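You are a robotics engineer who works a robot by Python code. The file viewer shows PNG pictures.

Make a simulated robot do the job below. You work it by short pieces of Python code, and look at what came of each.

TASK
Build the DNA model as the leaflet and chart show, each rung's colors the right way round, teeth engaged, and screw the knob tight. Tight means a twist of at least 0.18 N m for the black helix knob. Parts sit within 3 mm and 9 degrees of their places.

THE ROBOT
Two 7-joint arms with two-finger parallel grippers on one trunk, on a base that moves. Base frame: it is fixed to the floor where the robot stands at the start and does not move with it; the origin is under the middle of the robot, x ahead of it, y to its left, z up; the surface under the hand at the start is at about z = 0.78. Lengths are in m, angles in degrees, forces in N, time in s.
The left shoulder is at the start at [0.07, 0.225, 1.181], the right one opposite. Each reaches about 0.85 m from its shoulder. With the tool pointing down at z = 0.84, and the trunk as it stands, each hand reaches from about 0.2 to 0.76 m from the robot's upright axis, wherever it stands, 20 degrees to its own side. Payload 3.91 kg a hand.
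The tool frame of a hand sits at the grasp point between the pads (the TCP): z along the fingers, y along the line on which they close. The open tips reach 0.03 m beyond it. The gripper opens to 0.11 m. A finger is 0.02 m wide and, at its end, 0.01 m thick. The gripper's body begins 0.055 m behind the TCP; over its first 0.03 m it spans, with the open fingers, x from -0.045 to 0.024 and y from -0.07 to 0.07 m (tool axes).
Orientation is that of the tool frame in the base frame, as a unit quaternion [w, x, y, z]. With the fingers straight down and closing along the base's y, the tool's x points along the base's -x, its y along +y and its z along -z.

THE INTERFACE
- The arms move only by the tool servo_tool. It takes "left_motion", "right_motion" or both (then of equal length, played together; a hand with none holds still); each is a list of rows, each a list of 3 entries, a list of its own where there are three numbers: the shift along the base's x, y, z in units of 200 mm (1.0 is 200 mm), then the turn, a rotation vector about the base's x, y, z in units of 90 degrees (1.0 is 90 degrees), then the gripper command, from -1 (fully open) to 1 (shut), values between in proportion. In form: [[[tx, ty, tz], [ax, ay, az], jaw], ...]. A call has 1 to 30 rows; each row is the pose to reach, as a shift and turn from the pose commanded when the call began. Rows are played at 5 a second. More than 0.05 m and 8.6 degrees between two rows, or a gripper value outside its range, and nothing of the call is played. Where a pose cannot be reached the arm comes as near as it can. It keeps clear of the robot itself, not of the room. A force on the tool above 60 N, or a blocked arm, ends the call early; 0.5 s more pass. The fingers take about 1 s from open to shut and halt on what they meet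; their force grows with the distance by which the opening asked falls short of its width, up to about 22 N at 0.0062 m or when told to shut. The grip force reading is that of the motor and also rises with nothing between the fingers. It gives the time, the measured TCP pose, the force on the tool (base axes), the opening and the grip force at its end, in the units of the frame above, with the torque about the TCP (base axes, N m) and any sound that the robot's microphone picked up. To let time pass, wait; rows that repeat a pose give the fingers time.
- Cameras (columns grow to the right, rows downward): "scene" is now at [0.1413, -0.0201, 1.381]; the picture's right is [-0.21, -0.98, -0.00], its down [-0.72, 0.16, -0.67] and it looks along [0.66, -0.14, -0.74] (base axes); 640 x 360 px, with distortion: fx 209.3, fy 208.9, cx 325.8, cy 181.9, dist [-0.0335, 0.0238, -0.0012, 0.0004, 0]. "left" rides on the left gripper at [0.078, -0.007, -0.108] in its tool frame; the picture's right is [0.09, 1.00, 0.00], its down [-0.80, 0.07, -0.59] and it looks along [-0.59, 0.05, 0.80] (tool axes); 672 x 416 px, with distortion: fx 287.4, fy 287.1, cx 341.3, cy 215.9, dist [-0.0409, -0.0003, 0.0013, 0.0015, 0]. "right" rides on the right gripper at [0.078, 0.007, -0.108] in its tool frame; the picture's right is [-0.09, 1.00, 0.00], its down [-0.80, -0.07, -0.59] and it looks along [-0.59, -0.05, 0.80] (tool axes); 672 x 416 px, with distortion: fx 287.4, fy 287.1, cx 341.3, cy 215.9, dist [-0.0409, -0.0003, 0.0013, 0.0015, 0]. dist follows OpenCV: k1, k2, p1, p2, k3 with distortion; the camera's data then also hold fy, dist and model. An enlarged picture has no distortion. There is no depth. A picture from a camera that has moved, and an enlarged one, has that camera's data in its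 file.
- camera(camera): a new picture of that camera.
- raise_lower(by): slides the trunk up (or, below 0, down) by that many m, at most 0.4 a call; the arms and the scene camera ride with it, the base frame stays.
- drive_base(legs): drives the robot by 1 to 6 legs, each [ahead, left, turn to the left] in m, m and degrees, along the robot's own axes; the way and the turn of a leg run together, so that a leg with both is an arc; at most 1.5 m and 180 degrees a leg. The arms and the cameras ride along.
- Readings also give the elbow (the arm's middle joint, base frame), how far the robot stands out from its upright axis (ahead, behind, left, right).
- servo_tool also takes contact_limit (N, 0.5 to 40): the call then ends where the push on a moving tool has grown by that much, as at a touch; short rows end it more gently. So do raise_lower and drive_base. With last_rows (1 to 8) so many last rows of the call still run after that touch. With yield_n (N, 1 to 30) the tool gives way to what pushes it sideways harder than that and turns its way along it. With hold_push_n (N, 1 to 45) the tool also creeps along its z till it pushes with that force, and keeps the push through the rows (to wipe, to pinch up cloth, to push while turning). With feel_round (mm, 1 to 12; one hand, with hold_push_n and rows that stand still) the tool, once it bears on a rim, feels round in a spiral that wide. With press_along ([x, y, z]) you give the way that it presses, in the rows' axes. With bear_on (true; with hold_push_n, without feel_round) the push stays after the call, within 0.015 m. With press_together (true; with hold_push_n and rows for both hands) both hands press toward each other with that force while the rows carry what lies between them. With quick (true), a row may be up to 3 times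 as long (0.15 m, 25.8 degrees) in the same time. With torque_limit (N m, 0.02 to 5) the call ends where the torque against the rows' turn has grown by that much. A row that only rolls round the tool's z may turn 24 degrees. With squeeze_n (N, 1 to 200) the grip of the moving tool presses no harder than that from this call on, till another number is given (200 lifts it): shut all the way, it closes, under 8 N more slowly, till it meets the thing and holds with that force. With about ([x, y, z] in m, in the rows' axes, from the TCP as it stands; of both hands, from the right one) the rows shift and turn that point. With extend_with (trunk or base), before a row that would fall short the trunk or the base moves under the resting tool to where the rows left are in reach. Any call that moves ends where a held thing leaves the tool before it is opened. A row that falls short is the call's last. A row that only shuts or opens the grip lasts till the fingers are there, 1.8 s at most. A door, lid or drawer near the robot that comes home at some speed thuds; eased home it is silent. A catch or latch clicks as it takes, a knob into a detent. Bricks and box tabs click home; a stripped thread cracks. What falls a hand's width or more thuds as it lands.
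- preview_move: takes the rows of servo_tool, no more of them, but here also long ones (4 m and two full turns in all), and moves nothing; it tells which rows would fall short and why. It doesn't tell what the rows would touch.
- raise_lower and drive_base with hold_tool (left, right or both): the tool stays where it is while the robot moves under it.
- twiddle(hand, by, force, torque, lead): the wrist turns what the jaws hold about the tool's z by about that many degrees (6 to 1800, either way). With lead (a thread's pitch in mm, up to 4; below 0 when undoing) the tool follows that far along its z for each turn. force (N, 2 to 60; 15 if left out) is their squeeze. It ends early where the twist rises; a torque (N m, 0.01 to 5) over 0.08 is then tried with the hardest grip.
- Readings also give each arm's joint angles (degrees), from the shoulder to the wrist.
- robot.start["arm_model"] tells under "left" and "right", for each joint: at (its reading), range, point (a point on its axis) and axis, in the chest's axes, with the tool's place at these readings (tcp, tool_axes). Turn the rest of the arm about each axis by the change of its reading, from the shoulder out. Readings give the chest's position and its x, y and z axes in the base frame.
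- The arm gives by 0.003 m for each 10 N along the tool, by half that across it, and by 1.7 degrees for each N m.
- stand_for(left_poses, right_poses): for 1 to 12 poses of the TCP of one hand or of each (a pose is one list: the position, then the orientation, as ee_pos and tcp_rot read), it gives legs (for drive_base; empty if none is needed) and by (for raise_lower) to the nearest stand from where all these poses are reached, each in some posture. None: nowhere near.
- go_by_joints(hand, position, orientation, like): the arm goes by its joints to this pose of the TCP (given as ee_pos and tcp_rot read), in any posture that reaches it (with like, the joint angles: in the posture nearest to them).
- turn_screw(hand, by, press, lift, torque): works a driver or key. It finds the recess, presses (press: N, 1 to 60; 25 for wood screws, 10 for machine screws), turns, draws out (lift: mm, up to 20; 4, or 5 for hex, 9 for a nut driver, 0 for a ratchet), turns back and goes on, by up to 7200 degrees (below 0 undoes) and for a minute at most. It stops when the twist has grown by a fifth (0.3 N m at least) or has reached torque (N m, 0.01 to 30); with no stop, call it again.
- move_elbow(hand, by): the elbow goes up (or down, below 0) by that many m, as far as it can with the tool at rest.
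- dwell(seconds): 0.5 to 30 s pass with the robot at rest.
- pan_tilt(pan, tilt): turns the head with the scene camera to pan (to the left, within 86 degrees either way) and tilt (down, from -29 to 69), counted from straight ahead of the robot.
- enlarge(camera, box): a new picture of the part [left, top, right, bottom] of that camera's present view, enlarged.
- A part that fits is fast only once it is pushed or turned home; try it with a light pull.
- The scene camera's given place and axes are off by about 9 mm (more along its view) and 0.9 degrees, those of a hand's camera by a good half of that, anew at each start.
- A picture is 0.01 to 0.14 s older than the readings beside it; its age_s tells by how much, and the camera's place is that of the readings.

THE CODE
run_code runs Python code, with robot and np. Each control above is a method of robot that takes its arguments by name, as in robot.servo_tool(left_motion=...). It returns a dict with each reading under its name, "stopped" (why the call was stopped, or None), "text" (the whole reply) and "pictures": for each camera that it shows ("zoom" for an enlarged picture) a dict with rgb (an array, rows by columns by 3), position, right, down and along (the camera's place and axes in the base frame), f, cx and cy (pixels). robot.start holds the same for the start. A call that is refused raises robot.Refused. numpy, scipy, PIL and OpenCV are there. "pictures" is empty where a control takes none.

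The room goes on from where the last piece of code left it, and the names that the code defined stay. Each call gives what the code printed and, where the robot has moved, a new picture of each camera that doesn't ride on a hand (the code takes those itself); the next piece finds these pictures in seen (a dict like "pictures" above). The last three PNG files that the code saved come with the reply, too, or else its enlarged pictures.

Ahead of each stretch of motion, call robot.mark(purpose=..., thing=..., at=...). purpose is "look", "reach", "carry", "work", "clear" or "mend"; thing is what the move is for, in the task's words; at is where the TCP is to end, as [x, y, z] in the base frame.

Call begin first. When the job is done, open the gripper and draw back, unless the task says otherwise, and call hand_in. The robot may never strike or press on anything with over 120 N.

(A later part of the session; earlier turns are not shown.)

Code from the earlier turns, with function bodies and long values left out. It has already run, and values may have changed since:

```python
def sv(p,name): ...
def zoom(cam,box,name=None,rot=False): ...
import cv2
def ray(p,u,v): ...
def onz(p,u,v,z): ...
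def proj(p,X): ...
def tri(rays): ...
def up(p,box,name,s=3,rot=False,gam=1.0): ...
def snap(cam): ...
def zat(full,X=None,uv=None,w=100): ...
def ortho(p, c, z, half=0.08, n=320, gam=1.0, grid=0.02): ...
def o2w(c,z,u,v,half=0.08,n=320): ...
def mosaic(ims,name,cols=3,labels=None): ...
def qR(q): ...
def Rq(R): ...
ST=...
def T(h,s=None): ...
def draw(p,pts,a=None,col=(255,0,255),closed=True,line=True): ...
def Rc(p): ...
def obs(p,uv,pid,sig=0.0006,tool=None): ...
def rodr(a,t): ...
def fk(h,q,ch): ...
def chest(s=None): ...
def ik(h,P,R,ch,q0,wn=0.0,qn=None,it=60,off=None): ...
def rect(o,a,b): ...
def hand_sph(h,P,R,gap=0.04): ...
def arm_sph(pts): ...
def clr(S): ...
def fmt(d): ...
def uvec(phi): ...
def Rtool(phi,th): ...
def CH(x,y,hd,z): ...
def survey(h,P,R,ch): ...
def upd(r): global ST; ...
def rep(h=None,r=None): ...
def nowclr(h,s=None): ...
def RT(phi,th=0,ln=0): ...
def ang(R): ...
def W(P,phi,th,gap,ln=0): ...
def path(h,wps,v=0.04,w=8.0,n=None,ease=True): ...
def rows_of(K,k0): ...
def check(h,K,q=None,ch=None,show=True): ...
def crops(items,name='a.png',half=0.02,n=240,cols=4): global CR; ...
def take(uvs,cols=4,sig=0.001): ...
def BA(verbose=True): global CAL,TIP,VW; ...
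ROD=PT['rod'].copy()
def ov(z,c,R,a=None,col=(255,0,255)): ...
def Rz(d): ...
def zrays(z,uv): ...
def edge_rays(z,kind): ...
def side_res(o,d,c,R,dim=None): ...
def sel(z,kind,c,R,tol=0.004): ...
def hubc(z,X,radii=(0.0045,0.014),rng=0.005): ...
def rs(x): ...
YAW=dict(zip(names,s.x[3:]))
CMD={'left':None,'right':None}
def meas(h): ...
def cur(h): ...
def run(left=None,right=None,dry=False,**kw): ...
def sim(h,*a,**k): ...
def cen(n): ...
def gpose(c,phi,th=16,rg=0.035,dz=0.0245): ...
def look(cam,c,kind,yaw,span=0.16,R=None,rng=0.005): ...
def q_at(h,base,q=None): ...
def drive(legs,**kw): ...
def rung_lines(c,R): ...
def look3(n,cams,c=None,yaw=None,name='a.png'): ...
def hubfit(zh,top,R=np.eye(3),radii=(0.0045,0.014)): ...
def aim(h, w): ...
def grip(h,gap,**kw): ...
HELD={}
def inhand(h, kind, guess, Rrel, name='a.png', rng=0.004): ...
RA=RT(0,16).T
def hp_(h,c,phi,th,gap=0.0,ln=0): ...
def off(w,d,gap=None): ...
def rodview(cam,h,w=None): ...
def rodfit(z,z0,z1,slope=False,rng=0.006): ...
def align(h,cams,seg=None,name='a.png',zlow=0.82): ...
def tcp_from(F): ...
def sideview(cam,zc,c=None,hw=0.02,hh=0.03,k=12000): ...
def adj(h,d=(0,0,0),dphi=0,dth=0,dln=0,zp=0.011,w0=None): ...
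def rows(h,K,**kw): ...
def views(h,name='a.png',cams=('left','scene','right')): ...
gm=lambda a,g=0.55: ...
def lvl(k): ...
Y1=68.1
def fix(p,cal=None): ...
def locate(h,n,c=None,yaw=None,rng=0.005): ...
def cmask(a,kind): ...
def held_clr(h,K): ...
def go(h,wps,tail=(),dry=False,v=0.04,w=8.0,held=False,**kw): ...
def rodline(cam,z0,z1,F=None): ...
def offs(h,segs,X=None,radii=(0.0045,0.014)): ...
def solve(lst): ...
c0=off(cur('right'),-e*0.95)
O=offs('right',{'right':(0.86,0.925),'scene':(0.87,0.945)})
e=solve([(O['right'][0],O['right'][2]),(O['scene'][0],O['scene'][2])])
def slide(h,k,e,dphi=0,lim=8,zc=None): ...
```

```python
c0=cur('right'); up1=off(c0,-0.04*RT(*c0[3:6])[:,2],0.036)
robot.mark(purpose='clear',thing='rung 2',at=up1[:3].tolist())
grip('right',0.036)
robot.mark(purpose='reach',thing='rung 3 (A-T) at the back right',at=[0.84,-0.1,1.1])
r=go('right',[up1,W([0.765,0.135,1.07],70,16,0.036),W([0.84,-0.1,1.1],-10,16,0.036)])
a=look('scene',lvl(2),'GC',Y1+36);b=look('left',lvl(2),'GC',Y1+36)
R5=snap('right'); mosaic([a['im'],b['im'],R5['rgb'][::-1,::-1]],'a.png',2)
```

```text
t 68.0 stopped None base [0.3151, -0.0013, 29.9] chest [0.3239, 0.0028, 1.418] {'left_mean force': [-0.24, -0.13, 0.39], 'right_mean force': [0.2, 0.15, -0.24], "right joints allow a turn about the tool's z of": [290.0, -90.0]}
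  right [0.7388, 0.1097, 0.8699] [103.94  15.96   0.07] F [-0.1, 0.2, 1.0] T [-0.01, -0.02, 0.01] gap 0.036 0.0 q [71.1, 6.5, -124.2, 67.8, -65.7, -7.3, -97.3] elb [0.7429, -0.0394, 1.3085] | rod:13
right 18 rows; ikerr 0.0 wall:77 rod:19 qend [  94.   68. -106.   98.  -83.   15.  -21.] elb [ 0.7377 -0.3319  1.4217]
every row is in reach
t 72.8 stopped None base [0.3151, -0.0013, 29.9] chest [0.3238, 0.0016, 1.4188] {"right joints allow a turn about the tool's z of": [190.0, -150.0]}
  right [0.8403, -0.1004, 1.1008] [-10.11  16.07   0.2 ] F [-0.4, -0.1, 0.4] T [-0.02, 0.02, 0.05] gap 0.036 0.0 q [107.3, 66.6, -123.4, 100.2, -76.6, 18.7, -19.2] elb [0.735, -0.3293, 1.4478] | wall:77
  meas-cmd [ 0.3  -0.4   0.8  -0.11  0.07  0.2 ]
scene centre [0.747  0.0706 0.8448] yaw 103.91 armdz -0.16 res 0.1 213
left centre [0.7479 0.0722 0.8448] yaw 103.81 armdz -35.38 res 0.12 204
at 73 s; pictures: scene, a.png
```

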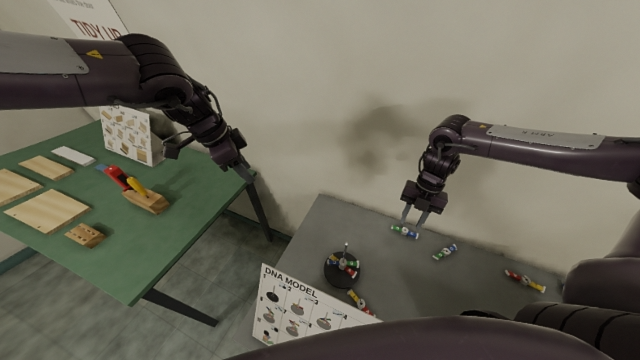

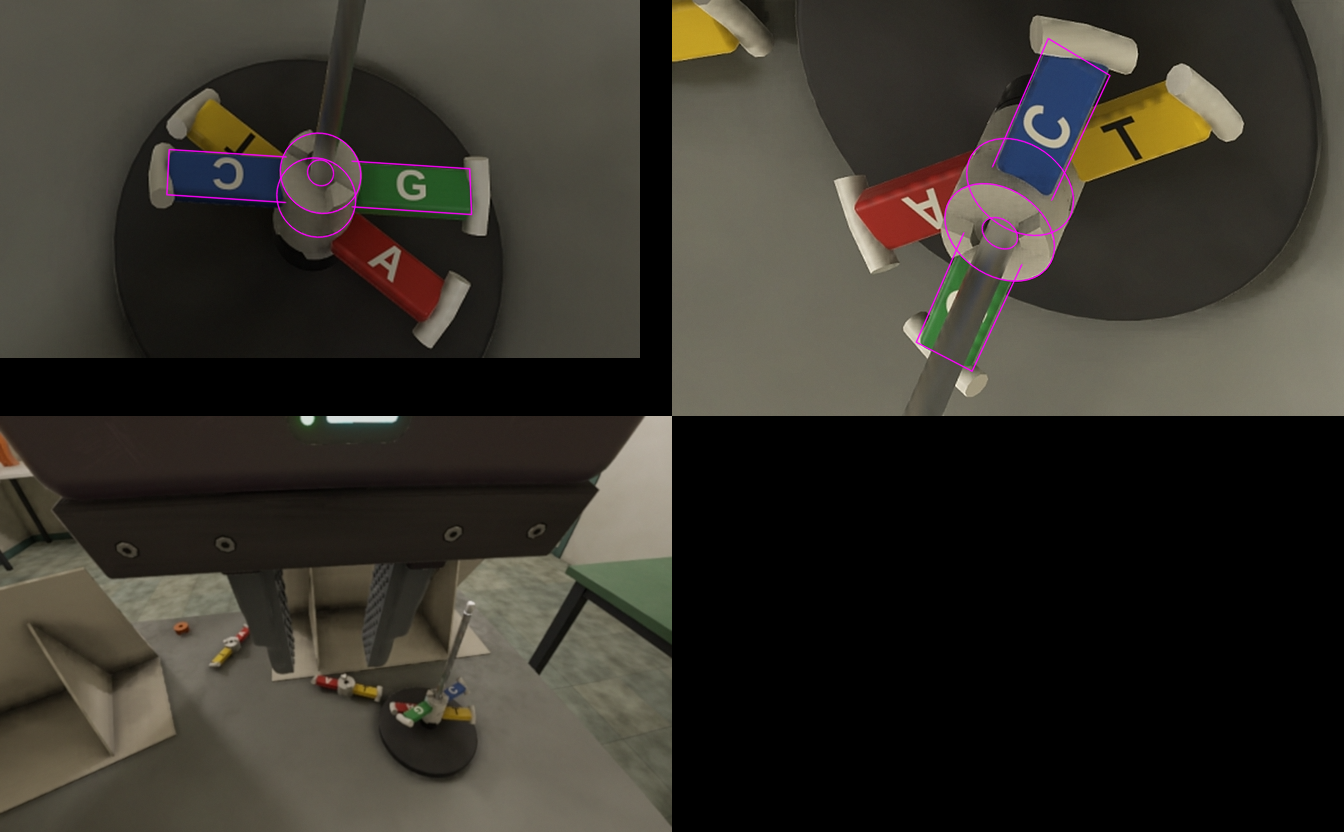

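```python
Y1=68.0
def PQ(g): return [float(x) for x in g[0]]+Rq(g[1])
def cpose(c,phi,rg=0.036,dz=0.0235): return gpose(c,phi,0,-rg,dz)
def world(legs):
    x,y,hd=ST['robot x, y, heading']
    for a,l,t in legs or []: d=Rz(hd)@[a,l,0]; x+=d[0];y+=d[1];hd+=t
    return np.round([x,y,hd],3)
PS=dict(AT_r=gpose(cen('AT_r'),-104.8),r3=gpose(lvl(3),-40),GC_r=gpose(cen('GC_r'),-188.3,0,0),r7=gpose(lvl(7),-76,0,0),knob=gpose([0.83,-0.633,0.79],-100,0,0),r5=gpose(lvl(5),32),r6=cpose(lvl(6),68),r4=cpose(lvl(4),176),near=cpose(cen('AT_near'),143.6),mid=cpose(cen('AT_mid2'),-122),far=gpose(cen('GC_far'),-97,0,0),GC2=gpose(cen('GC2'),133,0,0),r8=gpose(lvl(8),140,0,0),spacer=gpose([0.402,-0.317,0.788],0,0,0))
for ns in (['AT_r'],['AT_r','r3'],['GC_r'],['GC_r','r7'],['GC_r','r5'],['knob','r7'],list(PS)):
    r=robot.stand_for(right_poses=[PQ(PS[n]) for n in ns][:12]); print(ns,world(r['legs']),r['by'])
for hd_pt in [(1.12,-0.3),(1.15,-0.35),(1.1,-0.5),(1.12,-0.6),(1.18,-0.3),(1.15,-0.5),(1.2,-0.4)]:
    r=robot.stand_for(right_poses=[[*hd_pt,0.9,0,0,1,0]]); print(hd_pt,world(r['legs']) if r['legs'] is not None else None,r['by'])
def evalstand(base,h,ns):
    ch=CH(*base); print(base,h)
    for n in ns:
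        best=None
        for j7 in (-100,100):
          for s in ([70,40,-120,80,-30,0,j7],[80,90,-130,80,-30,0,j7]):
            q,e=ik(h,*PS[n],ch,s)
            if e<1e-3:
                d=clr(np.r_[arm_sph(fk(h,q,ch)[2]),hand_sph(h,*PS[n])]); sc=min(v for k,v in d.items() if k!='rod')
                if best is None or sc>best[0]+0.003: best=(sc,q,d)
        print('  ',n,'no' if best is None else f'{best[1].round()} {fmt(best[2])}')
evalstand((0.34,-0.17,30,1.33),'right',PS)
evalstand((0.35,-0.42,0,1.36),'right',['AT_r','GC_r','knob','spacer','GC2'])
evalstand((0.35,-0.42,0,1.36),'left',['near','r4','far','r5','mid','r6','GC2','r8','spacer'])
```

```text
['AT_r'] [ 0.297 -0.271 29.9  ] -0.3
['AT_r', 'r3'] [ 0.325 -0.169 29.9  ] -0.3
['GC_r'] [ 0.297 -0.271 29.9  ] -0.3
['GC_r', 'r7'] [ 0.297 -0.271 44.9  ] -0.3
['GC_r', 'r5'] [ 0.325 -0.169 29.9  ] -0.3
['knob', 'r7'] [ 0.325 -0.169 29.9  ] -0.2
['AT_r', 'r3', 'GC_r', 'r7', 'knob', 'r5', 'r6', 'r4', 'near', 'mid', 'far', 'GC2', 'r8', 'spacer'] [ 0.297 -0.271 44.9  ] -0.2
(1.12, -0.3) [ 1.404 -0.24  29.9  ] -0.1
(1.15, -0.35) [ 1.404 -0.24  29.9  ] -0.1
(1.1, -0.5) [ 1.377 -0.343 29.9  ] -0.1
(1.12, -0.6) [ 1.377 -0.343 29.9  ] -0.1
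(1.18, -0.3) [ 1.404 -0.24  29.9  ] 0.0
(1.15, -0.5) [ 1.377 -0.343 29.9  ] 0.0
(1.2, -0.4) [ 1.404 -0.24  29.9  ] 0.0
(0.34, -0.17, 30, 1.33) right
   AT_r [  43.   79. -116.   48.   -7.   44.   47.] chart:66 wall:36
   r3 [  74.   20. -102.   74.  -60.    4.   34.] rod:15
   GC_r [  48.   74. -135.   37.   -6.   42.  136.] chart:66 wall:45
   r7 [ 80.   9. -92.  78. -84.  -9.  85.] rod:12
   knob [  55.   92. -118.   75.  -28.   14.   32.] chart:55 cribs:39
   r5 [  80.  -13. -111.   29.  -84.   22.  -49.] rod:15
   r6 [  84.   14. -104.   89.  -75.   -5.  -53.] rod:8
   r4 [  95.   -0. -132.   75.  -50.   16. -157.] rod:0
   near [  62.   30. -138.  124.  -43.  -52. -122.] leaflet:22 chart:34
   mid [ 58.  13. -99.  82. -68. -29. 128.] leaflet:49 lribs:21 rod:39
   far [ 59.  27. -77.  35. -66. -14.  39.] wall:-2
   GC2 [  88.   51. -146.   76.  -34.   10. -161.] wall:36
   r8 [  99.    6. -115.   85.  -67.   11. -120.] rod:12
   spacer [  23.   45. -142.  122.   47.  -68.  -69.] chart:23 cribs:55
(0.35, -0.42, 0, 1.36) right
   AT_r [ 53.  31. -79.  48. -55.  -2.  23.] chart:47 wall:36
   GC_r [  69.   30. -116.   49.  -50.    8.  124.] chart:74 wall:45
   knob [  64.   33. -106.   71.  -55.  -11.   47.] chart:49 cribs:39
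   spacer [  18.   -4. -102.   84.  -72.  -70.   -7.] chart:40
   GC2 no
(0.35, -0.42, 0, 1.36) left
   near [  59.   47. -133.  118.  -32.  -46.  108.] leaflet:7 chart:51
   r4 [  88.   68. -125.   79.  -54.    6.   99.] rod:0
   far no
   r5 [  81.   57. -116.   52.  -74.   24.  -62.] rod:15
   mid [  60.   74. -114.   93.  -37.  -11.  164.] leaflet:48 lribs:21 rod:51
   r6 [  78.   82. -104.   98.  -65.   -5.   -7.] rod:8
   GC2 no
   r8 [  94.   83. -113.   94.  -72.   -1.   60.] rod:12
   spacer [  53.   10. -144.  115.  -46.  -57.   10.] leaflet:73 chart:43
at 73 s; pictures: scene
```

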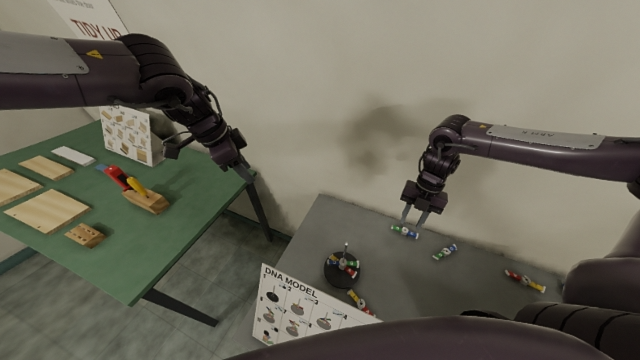

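```python
def profile(cam,h,yy=0.0):
    P,R=T(h); F=snap(cam); z=fix(zat(F,uv=proj(fix(F),P+R@[0.02,0,-0.06])[0],w=230)); k=4000
    xs=np.arange(-0.06,0.12,1/k); zs=np.arange(-0.17,0.04,1/k)
    uv=proj(z,(P+yy*R[:,1]+zs[:,None,None]*R[:,2]+xs[None,:,None]*R[:,0]).reshape(-1,3)).reshape(len(zs),-1,2).astype(np.float32)
    a=gm(cv2.remap(z['rgb'],uv[...,0],uv[...,1],cv2.INTER_CUBIC),0.6).copy()
    cv2.rectangle(a,(int((0.032+0.06)*k),int((0.17-0.1)*k)),(int((0.04+0.06)*k),int((0.17+0.03)*k)),(0,255,0),1)
    print(cam,R.T@(z['position']-P)); return a
mosaic([profile('left','right')],'a.png',1)
for base in [(0.325,-0.18,32,1.34),(0.32,-0.2,35,1.36)]:
    print(base); q=q_at('right',base); q_at('left',base)
    ph=YAW['AT_r']-180; g=gpose(cen('AT_r'),ph)[0]; p=gpose(lvl(3),-40)[0]
    q=sim('right',[W([0.87,-0.5,0.98],-80,16,.036),W(g,ph,16,.036)],base,q)
    q=sim('right',[W(g+[0,0.01,0.05],ph,16,.02),W([0.83,-0.2,1.06],-60,16,.02),W(p+[0,0,0.17],-40,16,.02)],base,q,k0=-100)
    q=sim('right',[W(p,-40,16,.02)],base,q)
    evalstand(base,'right',['GC_r','r5','far','near','r4'])
```

```text
left [-0.3266 -0.4897 -0.1583]
(0.325, -0.18, 32, 1.34)
 hold right 0.0  [ 108.   43. -113.   93.  -78.   29.    1.]
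 hold left 0.0  [ 130.   20. -147.   60.  -56.   63.   56.]
right 18 rows; ikerr 0.0001 chart:48 wall:35 qend [  47.   74. -137.   42.   17.   45.   70.] elb [ 0.7099 -0.5462  1.2662]
right 22 rows; ikerr 0.0002 chart:58 wall:36 rod:55 qend [  99.   26. -107.   88.  -65.   20.   47.] elb [ 0.803  -0.284   1.3779]
right 6 rows; ikerr 0.0 rod:15 qend [  81.   18. -116.   73.  -50.   13.   40.] elb [ 0.7924 -0.249   1.2884]
(0.325, -0.18, 32, 1.34) right
   GC_r [  39.   71. -133.   31.    2.   45.  145.] chart:58 wall:45
   r5 [  78.  -19. -127.   16.  -82.   37.  -53.] rod:15
   far [ 60.  23. -77.  23. -64. -11.  34.] wall:-0
   near [  63.   31. -138.  121.  -40.  -49. -124.] leaflet:24 chart:37
   r4 [  94.    0. -134.   71.  -48.   17. -158.] rod:0
(0.32, -0.2, 35, 1.36)
 hold right 0.0  [ 106.   44. -114.   92.  -76.   27.    2.]
 hold left 0.0  [ 123.   14. -147.   49.  -56.   67.   51.]
right 18 rows; ikerr 0.0001 chart:44 wall:35 qend [  35.   72. -132.   38.   26.   42.   79.] elb [ 0.7149 -0.5459  1.2646]
right 22 rows; ikerr 0.0002 chart:52 wall:36 rod:55 qend [  94.   27. -104.   85.  -66.   16.   45.] elb [ 0.8058 -0.2836  1.3754]
right 6 rows; ikerr 0.0 rod:15 qend [  77.   18. -113.   67.  -51.   12.   37.] elb [ 0.7867 -0.2478  1.2877]
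(0.32, -0.2, 35, 1.36) right
   GC_r [  29.   69. -130.   27.   11.   43.  155.] chart:52 wall:45
   r5 [  77.  -20. -144.   17.  -69.   54.  -41.] rod:15
   far [  62.   17. -105.   14.  -58.   14.   47.] wall:-0
   near [  61.   28. -138.  117.  -38.  -47. -122.] leaflet:24 chart:41
   r4 [  91.   -0. -136.   66.  -47.   18. -158.] rod:0
at 73 s; pictures: a.png
```

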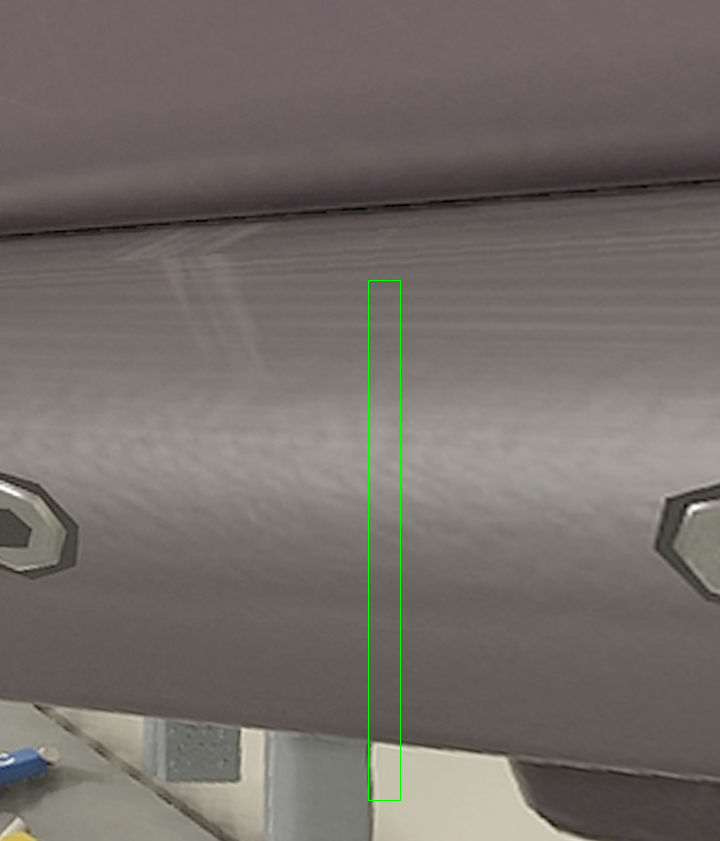

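```python
def leg_to(x,y,hd):
    x0,y0,h0=ST['robot x, y, heading']; d=Rz(-(h0+(hd-h0)/2))@[x-x0,y-y0,0]; return [float(d[0]),float(d[1]),float(hd-h0)]
def trunk(by,**kw):
    r=upd(robot.raise_lower(by=by,**kw))
    for h in CMD: CMD[h]=None
    rep(); return r
ph=YAW['AT_r']-180; g=gpose(cen('AT_r'),ph,rg=0.0335)[0]
robot.mark(purpose='reach',thing='rung 3 (A-T) at the back right, by its yellow arm',at=g.tolist())
r=drive([leg_to(0.322,-0.18,32)])
if not r['stopped']:
    trunk(-0.09)
    Lw=[W([0.66,0.30,1.18],118,12,0.075)]; Rw=[W([0.885,-0.52,0.94],-85,16,.036),W(g+[0,0,0.04],ph,16,.036)]
    run(Lw,Rw,dry=True)
```

```text
t 74.9 stopped None base [0.3233, -0.1773, 32.2] chest [0.3286, -0.1776, 1.4188] {}
  left [0.7282, 0.1948, 1.263] [136.14  15.73  -0.01] F [-1.0, -0.1, -0.1] T [0.02, 0.02, -0.01] gap 0.0438 0.0 q [128.6, 29.2, -127.3, 95.0, -52.2, 34.4, 84.4] elb [0.3797, 0.2787, 1.576] | 
  right [0.85, -0.2578, 1.1015] [-7.8  16.15  0.28] F [0.7, -0.8, 0.2] T [0.04, 0.0, -0.03] gap 0.036 0.0 q [107.4, 66.7, -123.4, 100.2, -76.7, 18.7, -19.2] elb [0.7539, -0.4876, 1.4468] | wall:49
t 76.6 stopped None base [0.3233, -0.1772, 32.2] chest [0.3275, -0.1756, 1.3276] {}
  left [0.7267, 0.1975, 1.1747] [135.97  15.93   0.13] F [-0.1, 0.4, 0.2] T [0.0, 0.02, 0.0] gap 0.0438 0.1 q [128.7, 29.1, -127.3, 94.9, -52.3, 34.6, 84.4] elb [0.3779, 0.2806, 1.4853] | 
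  right [0.8487, -0.2561, 1.0123] [-7.67 16.03  0.19] F [-0.6, 0.6, 0.4] T [0.02, 0.01, 0.01] gap 0.036 0.1 q [107.6, 66.7, -123.5, 100.3, -76.7, 18.8, -19.2] elb [0.7538, -0.491, 1.3598] | wall:51
left 15 rows; ikerr 0.0002  qend [ 137.   33. -143.   91.  -55.   45.   51.] elb [0.3411 0.2824 1.5032]
right 15 rows; ikerr 0.0002 wall:35 qend [  77.   85. -147.   53.  -11.   45.   46.] elb [ 0.6877 -0.5657  1.3031]
every row is in reach
at 77 s; pictures: scene
```

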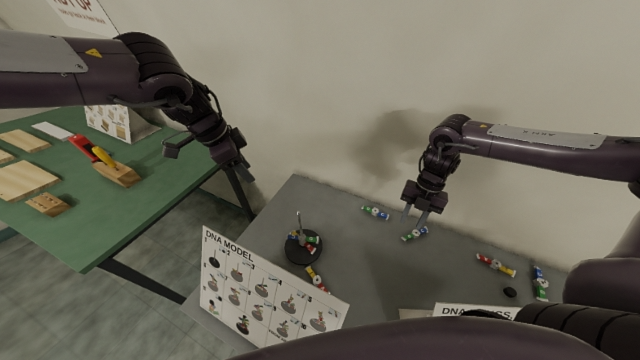

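```python
run(Lw,Rw,v=0.035,w=7,hold=1)
a=locate('right','AT_r'); b=look('scene',cen('AT_r'),'AT',YAW['AT_r'])
mosaic([a['im'],a['imh'],b['im'],snap('left')['rgb']],'a.png',2)
```

```text
t 81.2 stopped None base [0.3233, -0.1772, 32.2] chest [0.3262, -0.1755, 1.3285] {"left joints allow a turn about the tool's z of": [220.0, -130.0], "right joints allow a turn about the tool's z of": [140.0, -220.0]}
  left [0.6603, 0.3008, 1.1779] [118.16  11.99  -0.09] F [-0.7, -0.1, 0.2] T [-0.02, 0.0, 0.02] gap 0.0762 0.1 q [129.9, 38.7, -131.3, 89.1, -66.7, 39.2, 44.6] elb [0.3361, 0.3031, 1.4777] | 
  right [0.9033, -0.6433, 0.851] [-104.81   15.87   -0.26] F [0.4, -0.5, 0.2] T [0.0, 0.02, 0.02] gap 0.036 0.0 q [61.6, 85.8, -126.6, 52.8, -17.5, 44.2, 40.6] elb [0.681, -0.5708, 1.2972] | wall:35
  meas-cmd left [ 0.3   0.8  -2.1   0.16 -0.01 -0.09]
  meas-cmd right [-0.11  0.41 -1.37 -0.02 -0.13 -0.26]
right centre [ 0.9151 -0.6023  0.7888] yaw 76.2 armdz -0.46 res 0.08 193
by size [ 0.9149 -0.6029  0.7894]
scene centre [ 0.9141 -0.6074  0.7888] yaw 75.61 armdz -0.91 res 0.22 244
at 81 s; pictures: scene, a.png
```

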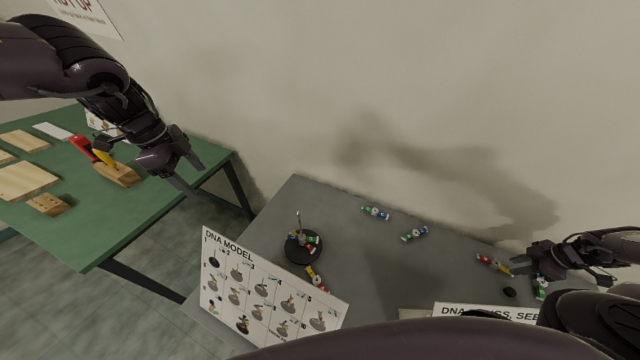

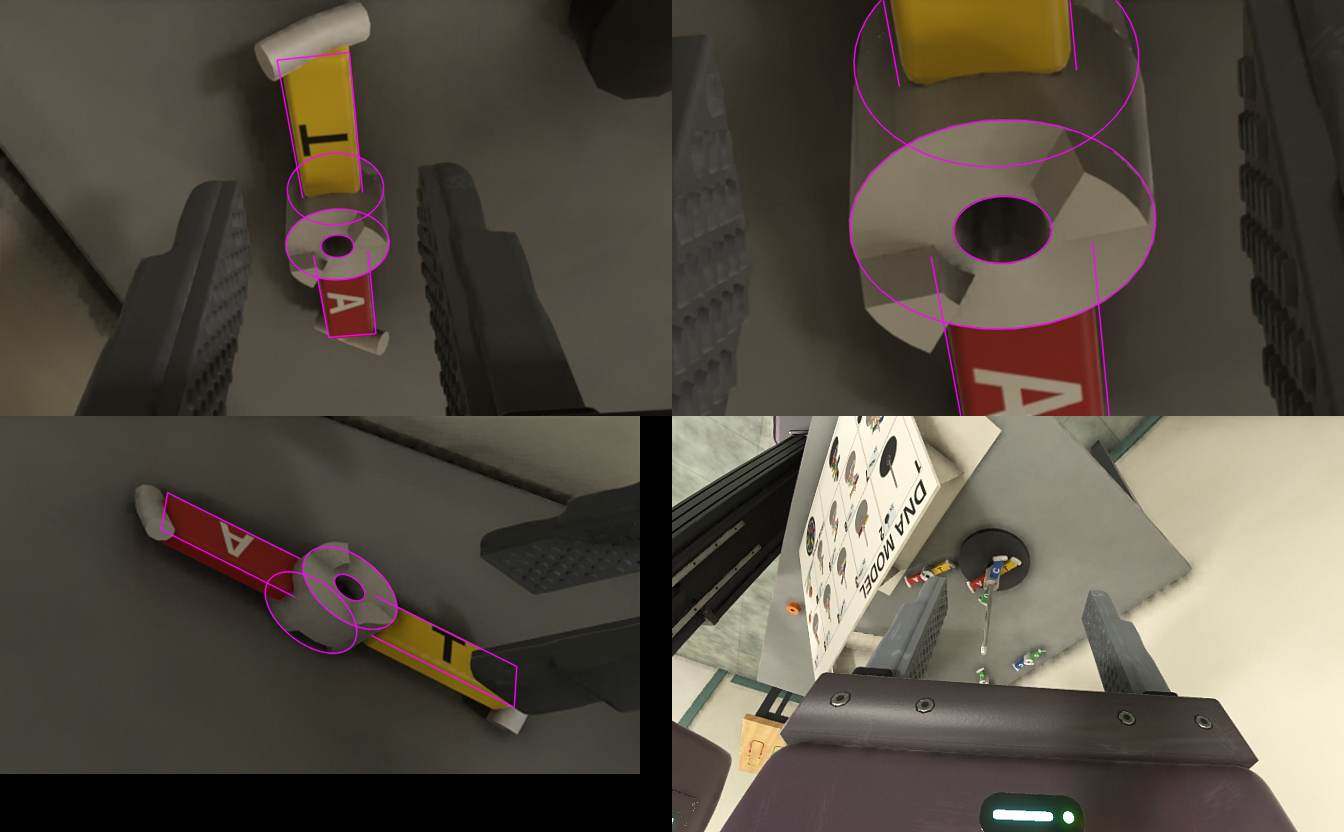

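```python
Fk=snap('right'); Zk2=fix(zat(Fk,uv=proj(fix(Fk),[0.83,-0.633,0.79])[0],w=170)); Fs=snap('scene'); Zk3=fix(zat(Fs,uv=proj(fix(Fs),[0.83,-0.633,0.79])[0],w=60))
Lc=fix(snap('left')); print('column edge',[ray(Lc,*uv) for uv in [(100,160),(0,245)]],[onz(Lc,*uv,0.778) for uv in [(100,175),(87,260)]])
def take_arm(h,a,ph,kind):
    g=aim(h,W(gpose(a['cc'],ph,rg=0.0335)[0],ph,16,0.036))
    run(**{h:[g]},v=0.016); i0=inhand(h,kind,np.array([-0.0322,0,0.0337]),RA,None); c_open=HELD[h]['c'].copy()
    assert np.linalg.norm(c_open-[-0.0322,0,0.0337])<0.004
    grip(h,0.0); i1=inhand(h,kind,c_open,RA,None); HELD[h]['c']=np.array([c_open[0]-0.0002,HELD[h]['c'][1],c_open[2]]); HELD[h]['R']=RA; return i0+i1
ims=take_arm('right',a,75.9-180,'AT')
mosaic(ims,'a.png',2); mosaic([gm(Zk2['rgb']),gm(Zk3['rgb'])],'b.png',2)
```

```text
column edge [(array([0.6056, 0.3851, 1.2671]), array([-0.3056, -0.7468, -0.5907])), (array([0.6056, 0.3851, 1.2671]), array([-0.391 , -0.8561, -0.338 ]))] [array([ 0.3527, -0.2857,  0.778 ]), array([ 0.3093, -0.7668,  0.778 ])]
t 82.5 stopped None base [0.3233, -0.1772, 32.2] chest [0.3263, -0.1754, 1.3285] {"right joints allow a turn about the tool's z of": [170.0, -250.0]}
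  right [0.9061, -0.6419, 0.8118] [-104.39   15.93   -0.29] F [0.3, -0.2, 1.2] T [-0.04, 0.0, -0.03] gap 0.036 0.0 q [44.9, 77.6, -122.2, 43.7, -0.5, 46.9, 53.9] elb [0.6942, -0.5489, 1.2649] | chart:61 wall:32
  meas-cmd right [ 0.79  0.13 -2.22 -0.29 -0.07 -0.29]
in hand [-33.1039  -0.5592  32.2336] dyaw,pitch [ 0.38 -0.12] res 0.1 world [ 0.9166 -0.6026  0.7899]
t 83.4 stopped None base [0.3233, -0.1772, 32.2] chest [0.3263, -0.1754, 1.3285] {'left_mean force': [0.04, 0.12, -0.1], 'right_mean force': [-0.11, -0.04, 0.1], "right joints allow a turn about the tool's z of": [170.0, -250.0]}
  right [0.9071, -0.6425, 0.8133] [-104.36   15.98   -0.54] F [-0.6, 0.1, 0.6] T [0.03, 0.02, -0.02] gap 0.0139 22.1 q [45.2, 77.7, -122.4, 43.8, -0.8, 46.9, 53.7] elb [0.6942, -0.5489, 1.2649] | chart:63 wall:31
in hand [-32.3449  -0.2624  32.3039] dyaw,pitch [0.01 7.23] res 0.63 world [ 0.9171 -0.6038  0.7912]
at 83 s; pictures: scene, a.png, b.png
```

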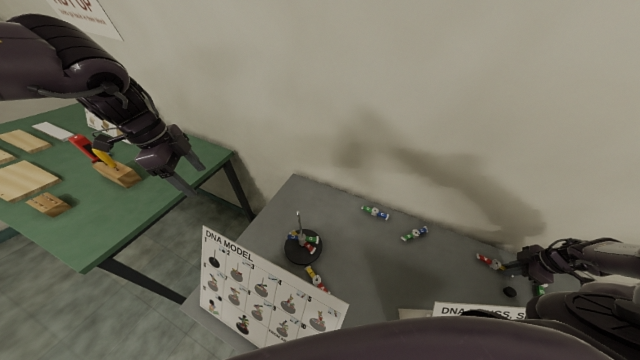

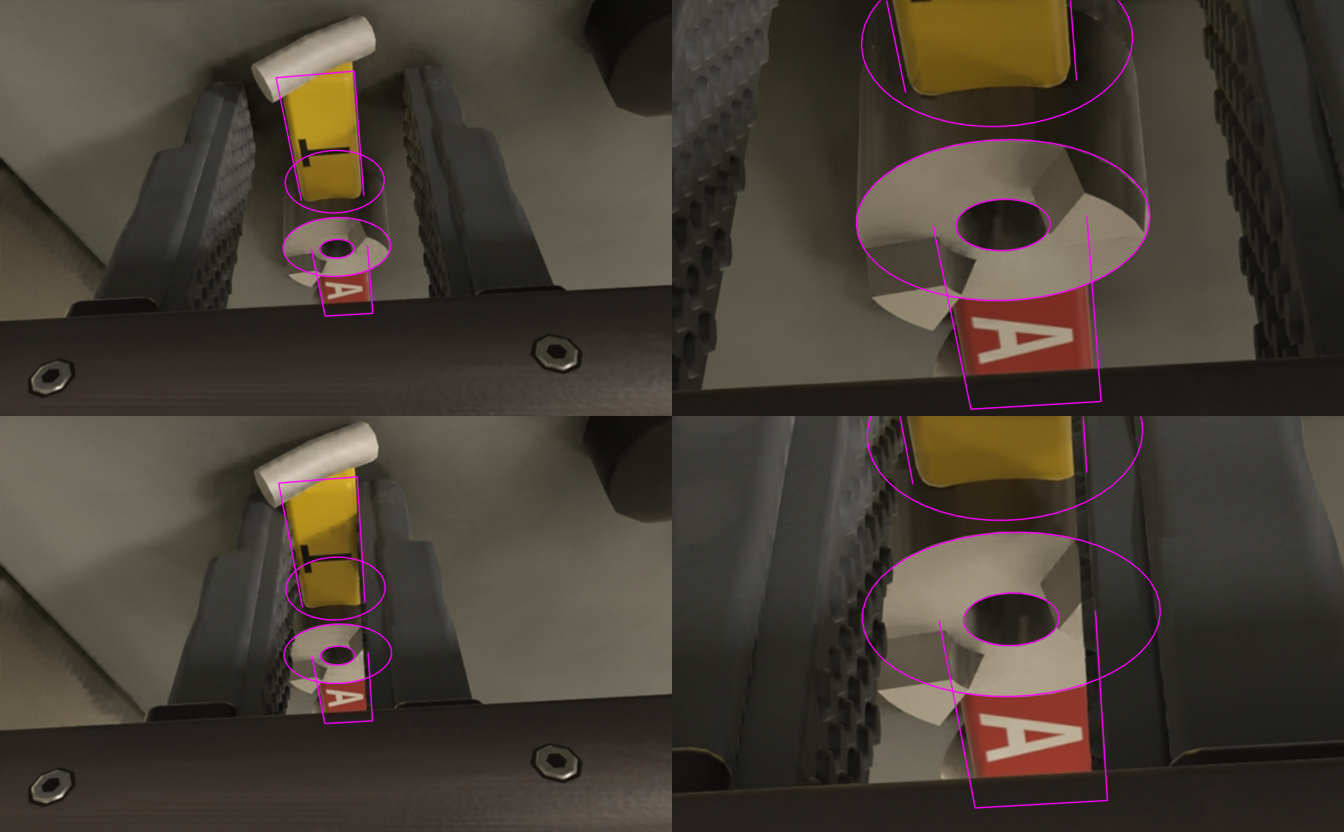

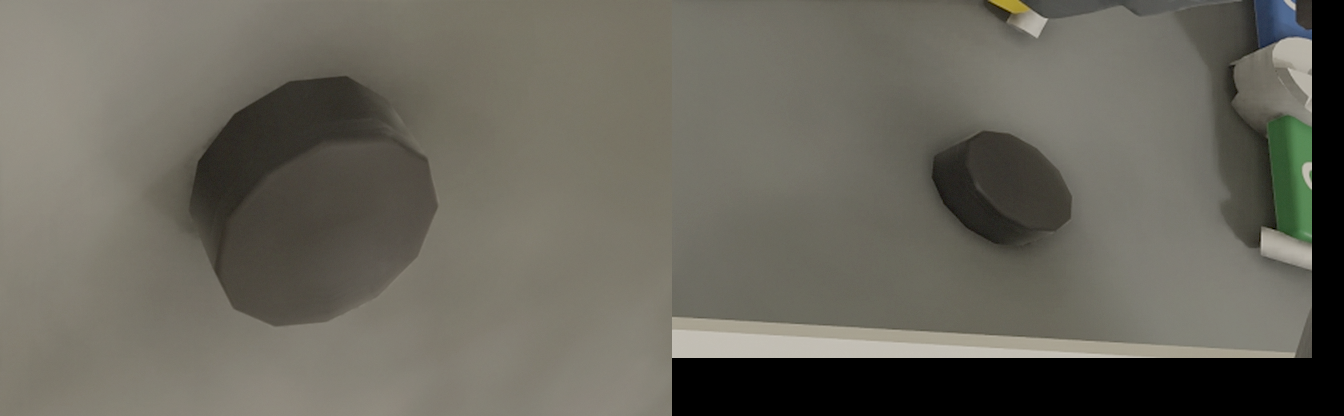

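```python
HELD['right']['c']=np.array([-0.033,-0.0003,0.0332])
ph=Y1+72-180; c0=cur('right'); hv=hp_('right',ROD+[0,0,0.016],ph,16)
robot.mark(purpose='carry',thing='rung 3 (A-T) onto the rod',at=hp_('right',lvl(3),ph,16)[:3].tolist())
r=go('right',[off(c0,[-0.002,0.005,0.045]),hp_('right',[0.83,-0.22,1.02],-65,16),off(hv,[0,0,0.02])],tail=[off(hv,[0,0,d]) for d in (0.012,0.005,0,0)],held=True)
e=align('right',['right','left','scene'],seg={'left':(0.92,0.985),'scene':(0.9,0.97),'right':(0.88,0.95)})
O=offs('right',{'right':(0.875,0.955),'left':(0.89,0.99),'scene':(0.89,0.975)})
```

```text
right 26 rows; ikerr 0.0002 chart:73 wall:34 rod:48 qend [ 93.  27. -99.  86. -72.  15.  43.] elb [ 0.7972 -0.286   1.3416]
held wall:69 rod:20
every row is in reach
t 89.5 stopped None base [0.3233, -0.1772, 32.2] chest [0.3261, -0.1713, 1.3267] {"right joints allow a turn about the tool's z of": [130.0, -240.0]}
  right [0.7828, 0.044, 1.0506] [-40.37  15.93  -0.34] F [-0.9, -0.2, -0.8] T [0.0, -0.01, -0.01] gap 0.0139 22.3 q [95.5, 27.9, -101.2, 87.9, -70.3, 16.9, 44.3] elb [0.7962, -0.2917, 1.3507] | rod:48
  meas-cmd [ 2.99 -0.75 -0.82 -0.37 -0.07 -0.34]
right n [-0.68 -0.74] rod 0.25 width 7.8 hub-rod -2.02
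left n [0.91 0.41] rod 1.3 width 8.0 hub-rod 2.14
scene n [-0.53  0.85] rod -0.15 width 7.8 hub-rod -2.99
offset mm [ 3.434 -1.137] resid [0.5331 0.5175 0.2101] tri top [0.7524 0.0703 1.0386] model [0.7518 0.0706 1.0387]
rung yaw -40.42 camera-side arm rises -1.25 res 0.39
right n [-0.68 -0.74] rod [ 0.2  -1.64  3.93] res 0.072 offset plumb -1.91, by line -1.70
left n [0.91 0.41] rod [ 1.23 -0.93  3.99] res 0.029 offset plumb 2.21, by line 2.30
scene n [-0.53  0.85] rod [-0.18 -2.14  3.97] res 0.035 offset plumb -2.98, by line -2.75
at 89 s; pictures: scene, a.png
```

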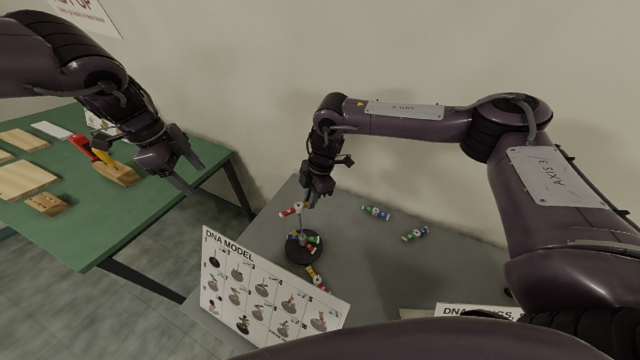

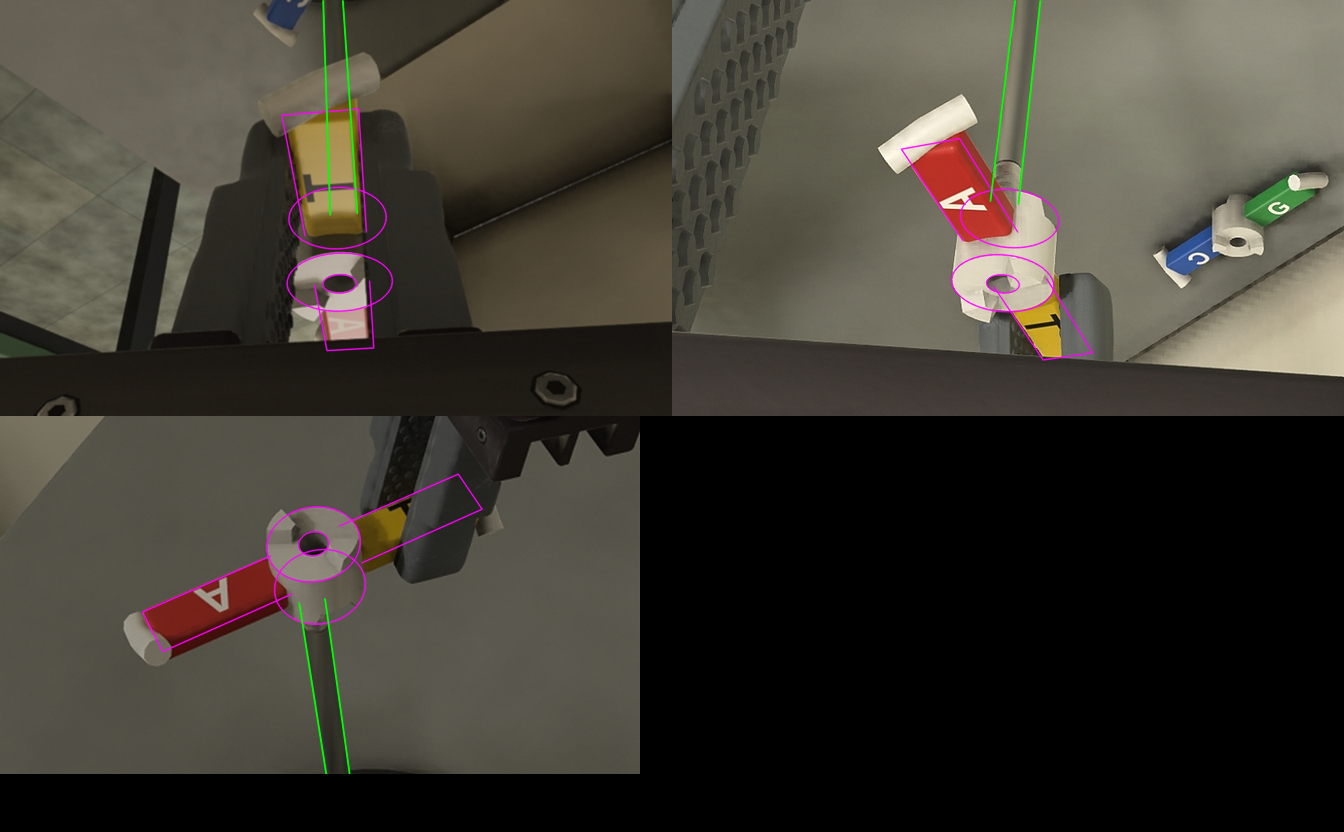

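```python
def eo(O,cams=None): return solve([(O[c][0],O[c][2]) for c in (cams or O)])
e=eo(O,['right','scene']); c0=adj('right',-e,dphi=0.4)
r=rows('right',[off(c0,[0,0,-d]) for d in (0.001,0.003,0.007,0.011,0.015)],contact_limit=3)
O=offs('right',{'right':(0.875,0.94),'left':(0.89,0.98),'scene':(0.89,0.965)}); eo(O)
mosaic([sideview('left',1.005,hh=0.04)[0],sideview('scene',1.005,hh=0.04)[0]],'a.png',2)
```

```text
e [ 3.6122 -0.9983]
t 91.1 stopped stopped in row 5 (right hand): the force on the tool changed by as much as was asked; the commanded pose now lies on the row's line, as far along as the tool got base [0.3233, -0.1772, 32.2] chest [0.326, -0.1732, 1.3329] {"right joints allow a turn about the tool's z of": [130.0, -240.0], 'stopped in row 5 (right hand)': "the force on the tool changed by as much as was asked; the commanded pose now lies on the row's line, as far along as the tool got"}
  right [0.7777, 0.045, 1.0417] [-39.92  15.82   0.12] F [1.6, 0.3, -0.5] T [-0.02, -0.09, -0.04] gap 0.0139 21.9 q [93.8, 27.6, -101.8, 88.1, -68.8, 14.9, 44.1] elb [0.7959, -0.2884, 1.3441] | rod:39
right n [-0.69 -0.72] rod [ 0.88 -3.    3.92] res 0.084 offset plumb 0.38, by line 0.74
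left n [0.91 0.42] rod [ 1.21 -0.04  3.98] res 0.021 offset plumb -1.05, by line -1.05
scene n [-0.53  0.85] rod [-0.19 -1.7   3.94] res 0.052 offset plumb -0.09, by line 0.08
e [-0.8505 -0.3811]
at 91 s; pictures: scene, a.png
```

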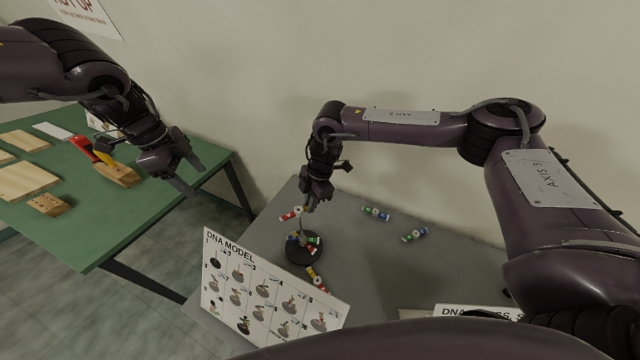

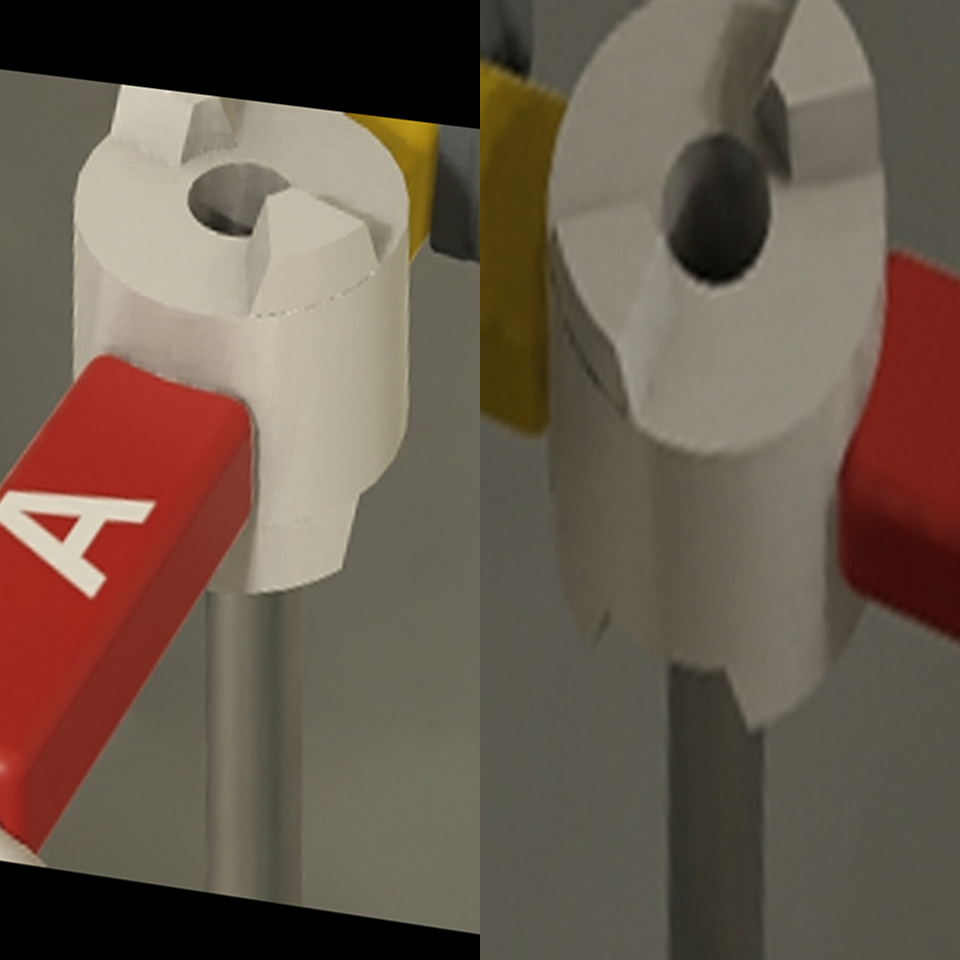

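```python
e=eo(O); c0=adj('right',-e)
r=rows('right',[off(c0,[0,0,-d]) for d in (0.001,0.0035,0.0065)],contact_limit=4)
O=offs('right',{'right':(0.875,0.935),'left':(0.89,0.975),'scene':(0.89,0.96)}); eo(O)
mosaic([sideview('left',1.005,hh=0.03)[0],sideview('scene',1.005,hh=0.03)[0]],'a.png',2)
```

```text
e [-0.8505 -0.3811]
t 92.1 stopped None base [0.3232, -0.1772, 32.2] chest [0.3262, -0.1733, 1.333] {"right joints allow a turn about the tool's z of": [130.0, -240.0]}
  right [0.7799, 0.0463, 1.0325] [-39.8   15.79   0.03] F [-0.4, 0.6, -1.6] T [0.0, -0.04, -0.01] gap 0.0139 22.0 q [93.0, 27.2, -102.2, 87.3, -68.2, 14.6, 43.6] elb [0.7988, -0.2868, 1.3461] | rod:35
right n [-0.67 -0.74] rod [-0.43 -1.57  3.95] res 0.111 offset plumb -0.68, by line -0.50
left n [0.91 0.41] rod [ 1.23 -0.9   3.99] res 0.02 offset plumb -0.03, by line 0.05
scene n [-0.53  0.85] rod [-0.16 -1.36  3.94] res 0.056 offset plumb 0.37, by line 0.50
e [-0.0844  0.59  ]
at 92 s; pictures: scene, a.png
```

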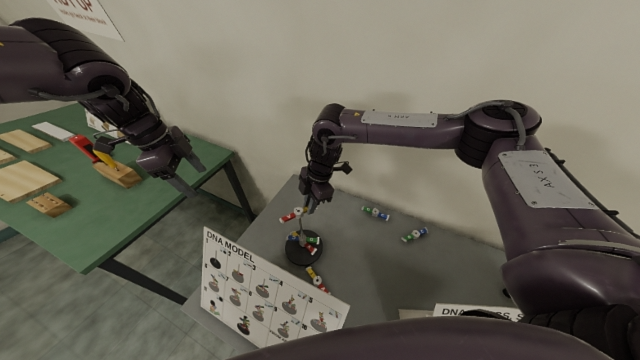

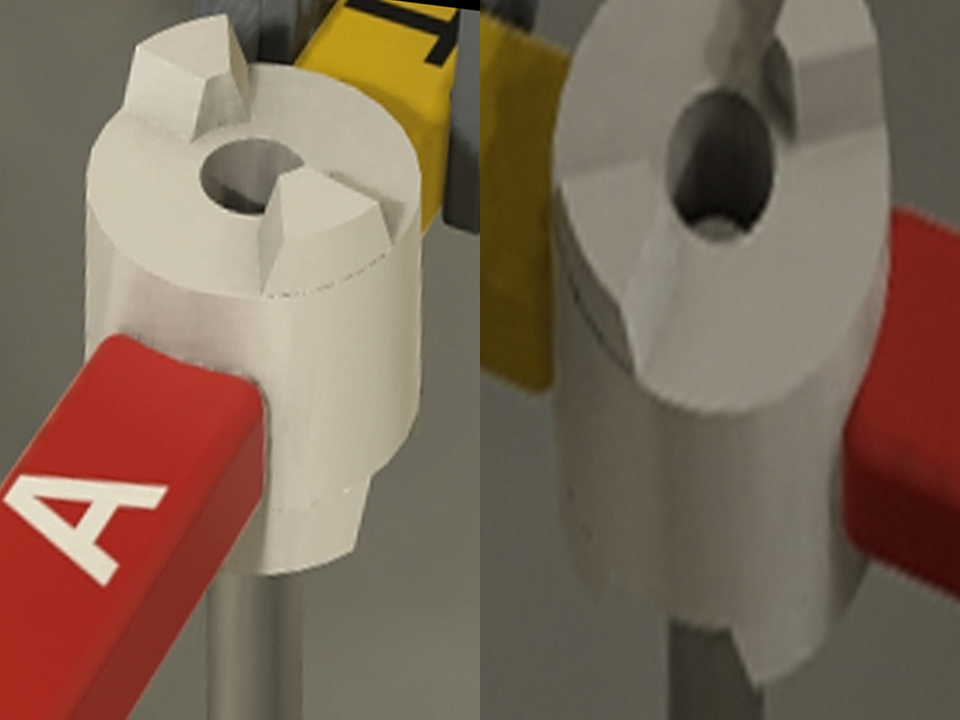

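```python
def past(h,e,ds=(0.001,0.002,0.0035,0.005,0.007,0.010,0.014)):
    c0=adj(h,-np.array(e)); return rows(h,[off(c0,[0,0,-d]) for d in ds],contact_limit=3.5)
r=past('right',[-0.00015,0.0005,0])
O=offs('right',{'left':(0.89,0.965),'scene':(0.89,0.95)}); e=eo(O)
if not r['stopped']:
    r=slide('right',3,e*0.7)
    mosaic([gm(sideview('left',0.855,hh=0.03)[0],0.8),gm(sideview('scene',0.85,hh=0.03)[0],0.7)],'a.png',2); views('right','b.png')
else: mosaic([sideview('left',1.005,hh=0.03)[0],sideview('scene',1.005,hh=0.03)[0]],'a.png',2)
```

```text
t 93.9 stopped None base [0.3233, -0.1772, 32.2] chest [0.3261, -0.1732, 1.333] {"right joints allow a turn about the tool's z of": [130.0, -240.0]}
  right [0.78, 0.0458, 1.0201] [-39.8   15.9   -0.01] F [-0.9, 0.2, -0.9] T [-0.01, 0.03, -0.03] gap 0.0139 22.2 q [91.7, 27.1, -102.8, 86.7, -67.1, 13.7, 42.9] elb [0.7971, -0.2837, 1.337] | rod:31
left n [0.91 0.41] rod [ 1.16 -0.82  3.99] res 0.017 offset plumb -0.17, by line -0.10
scene n [-0.53  0.85] rod [-0.22 -2.75  3.88] res 0.077 offset plumb -0.72, by line -0.48
e [ 0.1106 -0.4929]
t 99.5 stopped None base [0.3233, -0.1772, 32.2] chest [0.3264, -0.1729, 1.3326] {"right joints allow a turn about the tool's z of": [160.0, -230.0]}
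  right [0.7787, 0.0455, 0.8925] [-39.94  15.86   0.23] F [1.8, 1.5, -1.2] T [0.03, -0.05, -0.06] gap 0.0139 22.4 q [79.4, 21.7, -109.5, 74.9, -55.1, 8.9, 36.4] elb [0.7837, -0.2607, 1.2736] | rod:12
t 100.6 stopped stopped in row 3 (right hand): the force on the tool changed by as much as was asked; the commanded pose now lies on the row's line, as far along as the tool got base [0.3232, -0.1772, 32.2] chest [0.3261, -0.1731, 1.3325] {"right joints allow a turn about the tool's z of": [160.0, -230.0], 'stopped in row 3 (right hand)': "the force on the tool changed by as much as was asked; the commanded pose now lies on the row's line, as far along as the tool got"}
  right [0.779, 0.0455, 0.8901] [-39.8   15.9   -0.01] F [-0.3, -0.1, -0.9] T [0.02, -0.02, 0.02] gap 0.0139 21.8 q [79.2, 21.4, -109.6, 74.2, -55.1, 9.1, 36.0] elb [0.7857, -0.2609, 1.2743] | rod:13
hub centre [0.7478 0.0719 0.8672] want [0.7487 0.0712 0.8668]
at 101 s; pictures: scene, a.png, b.png
```

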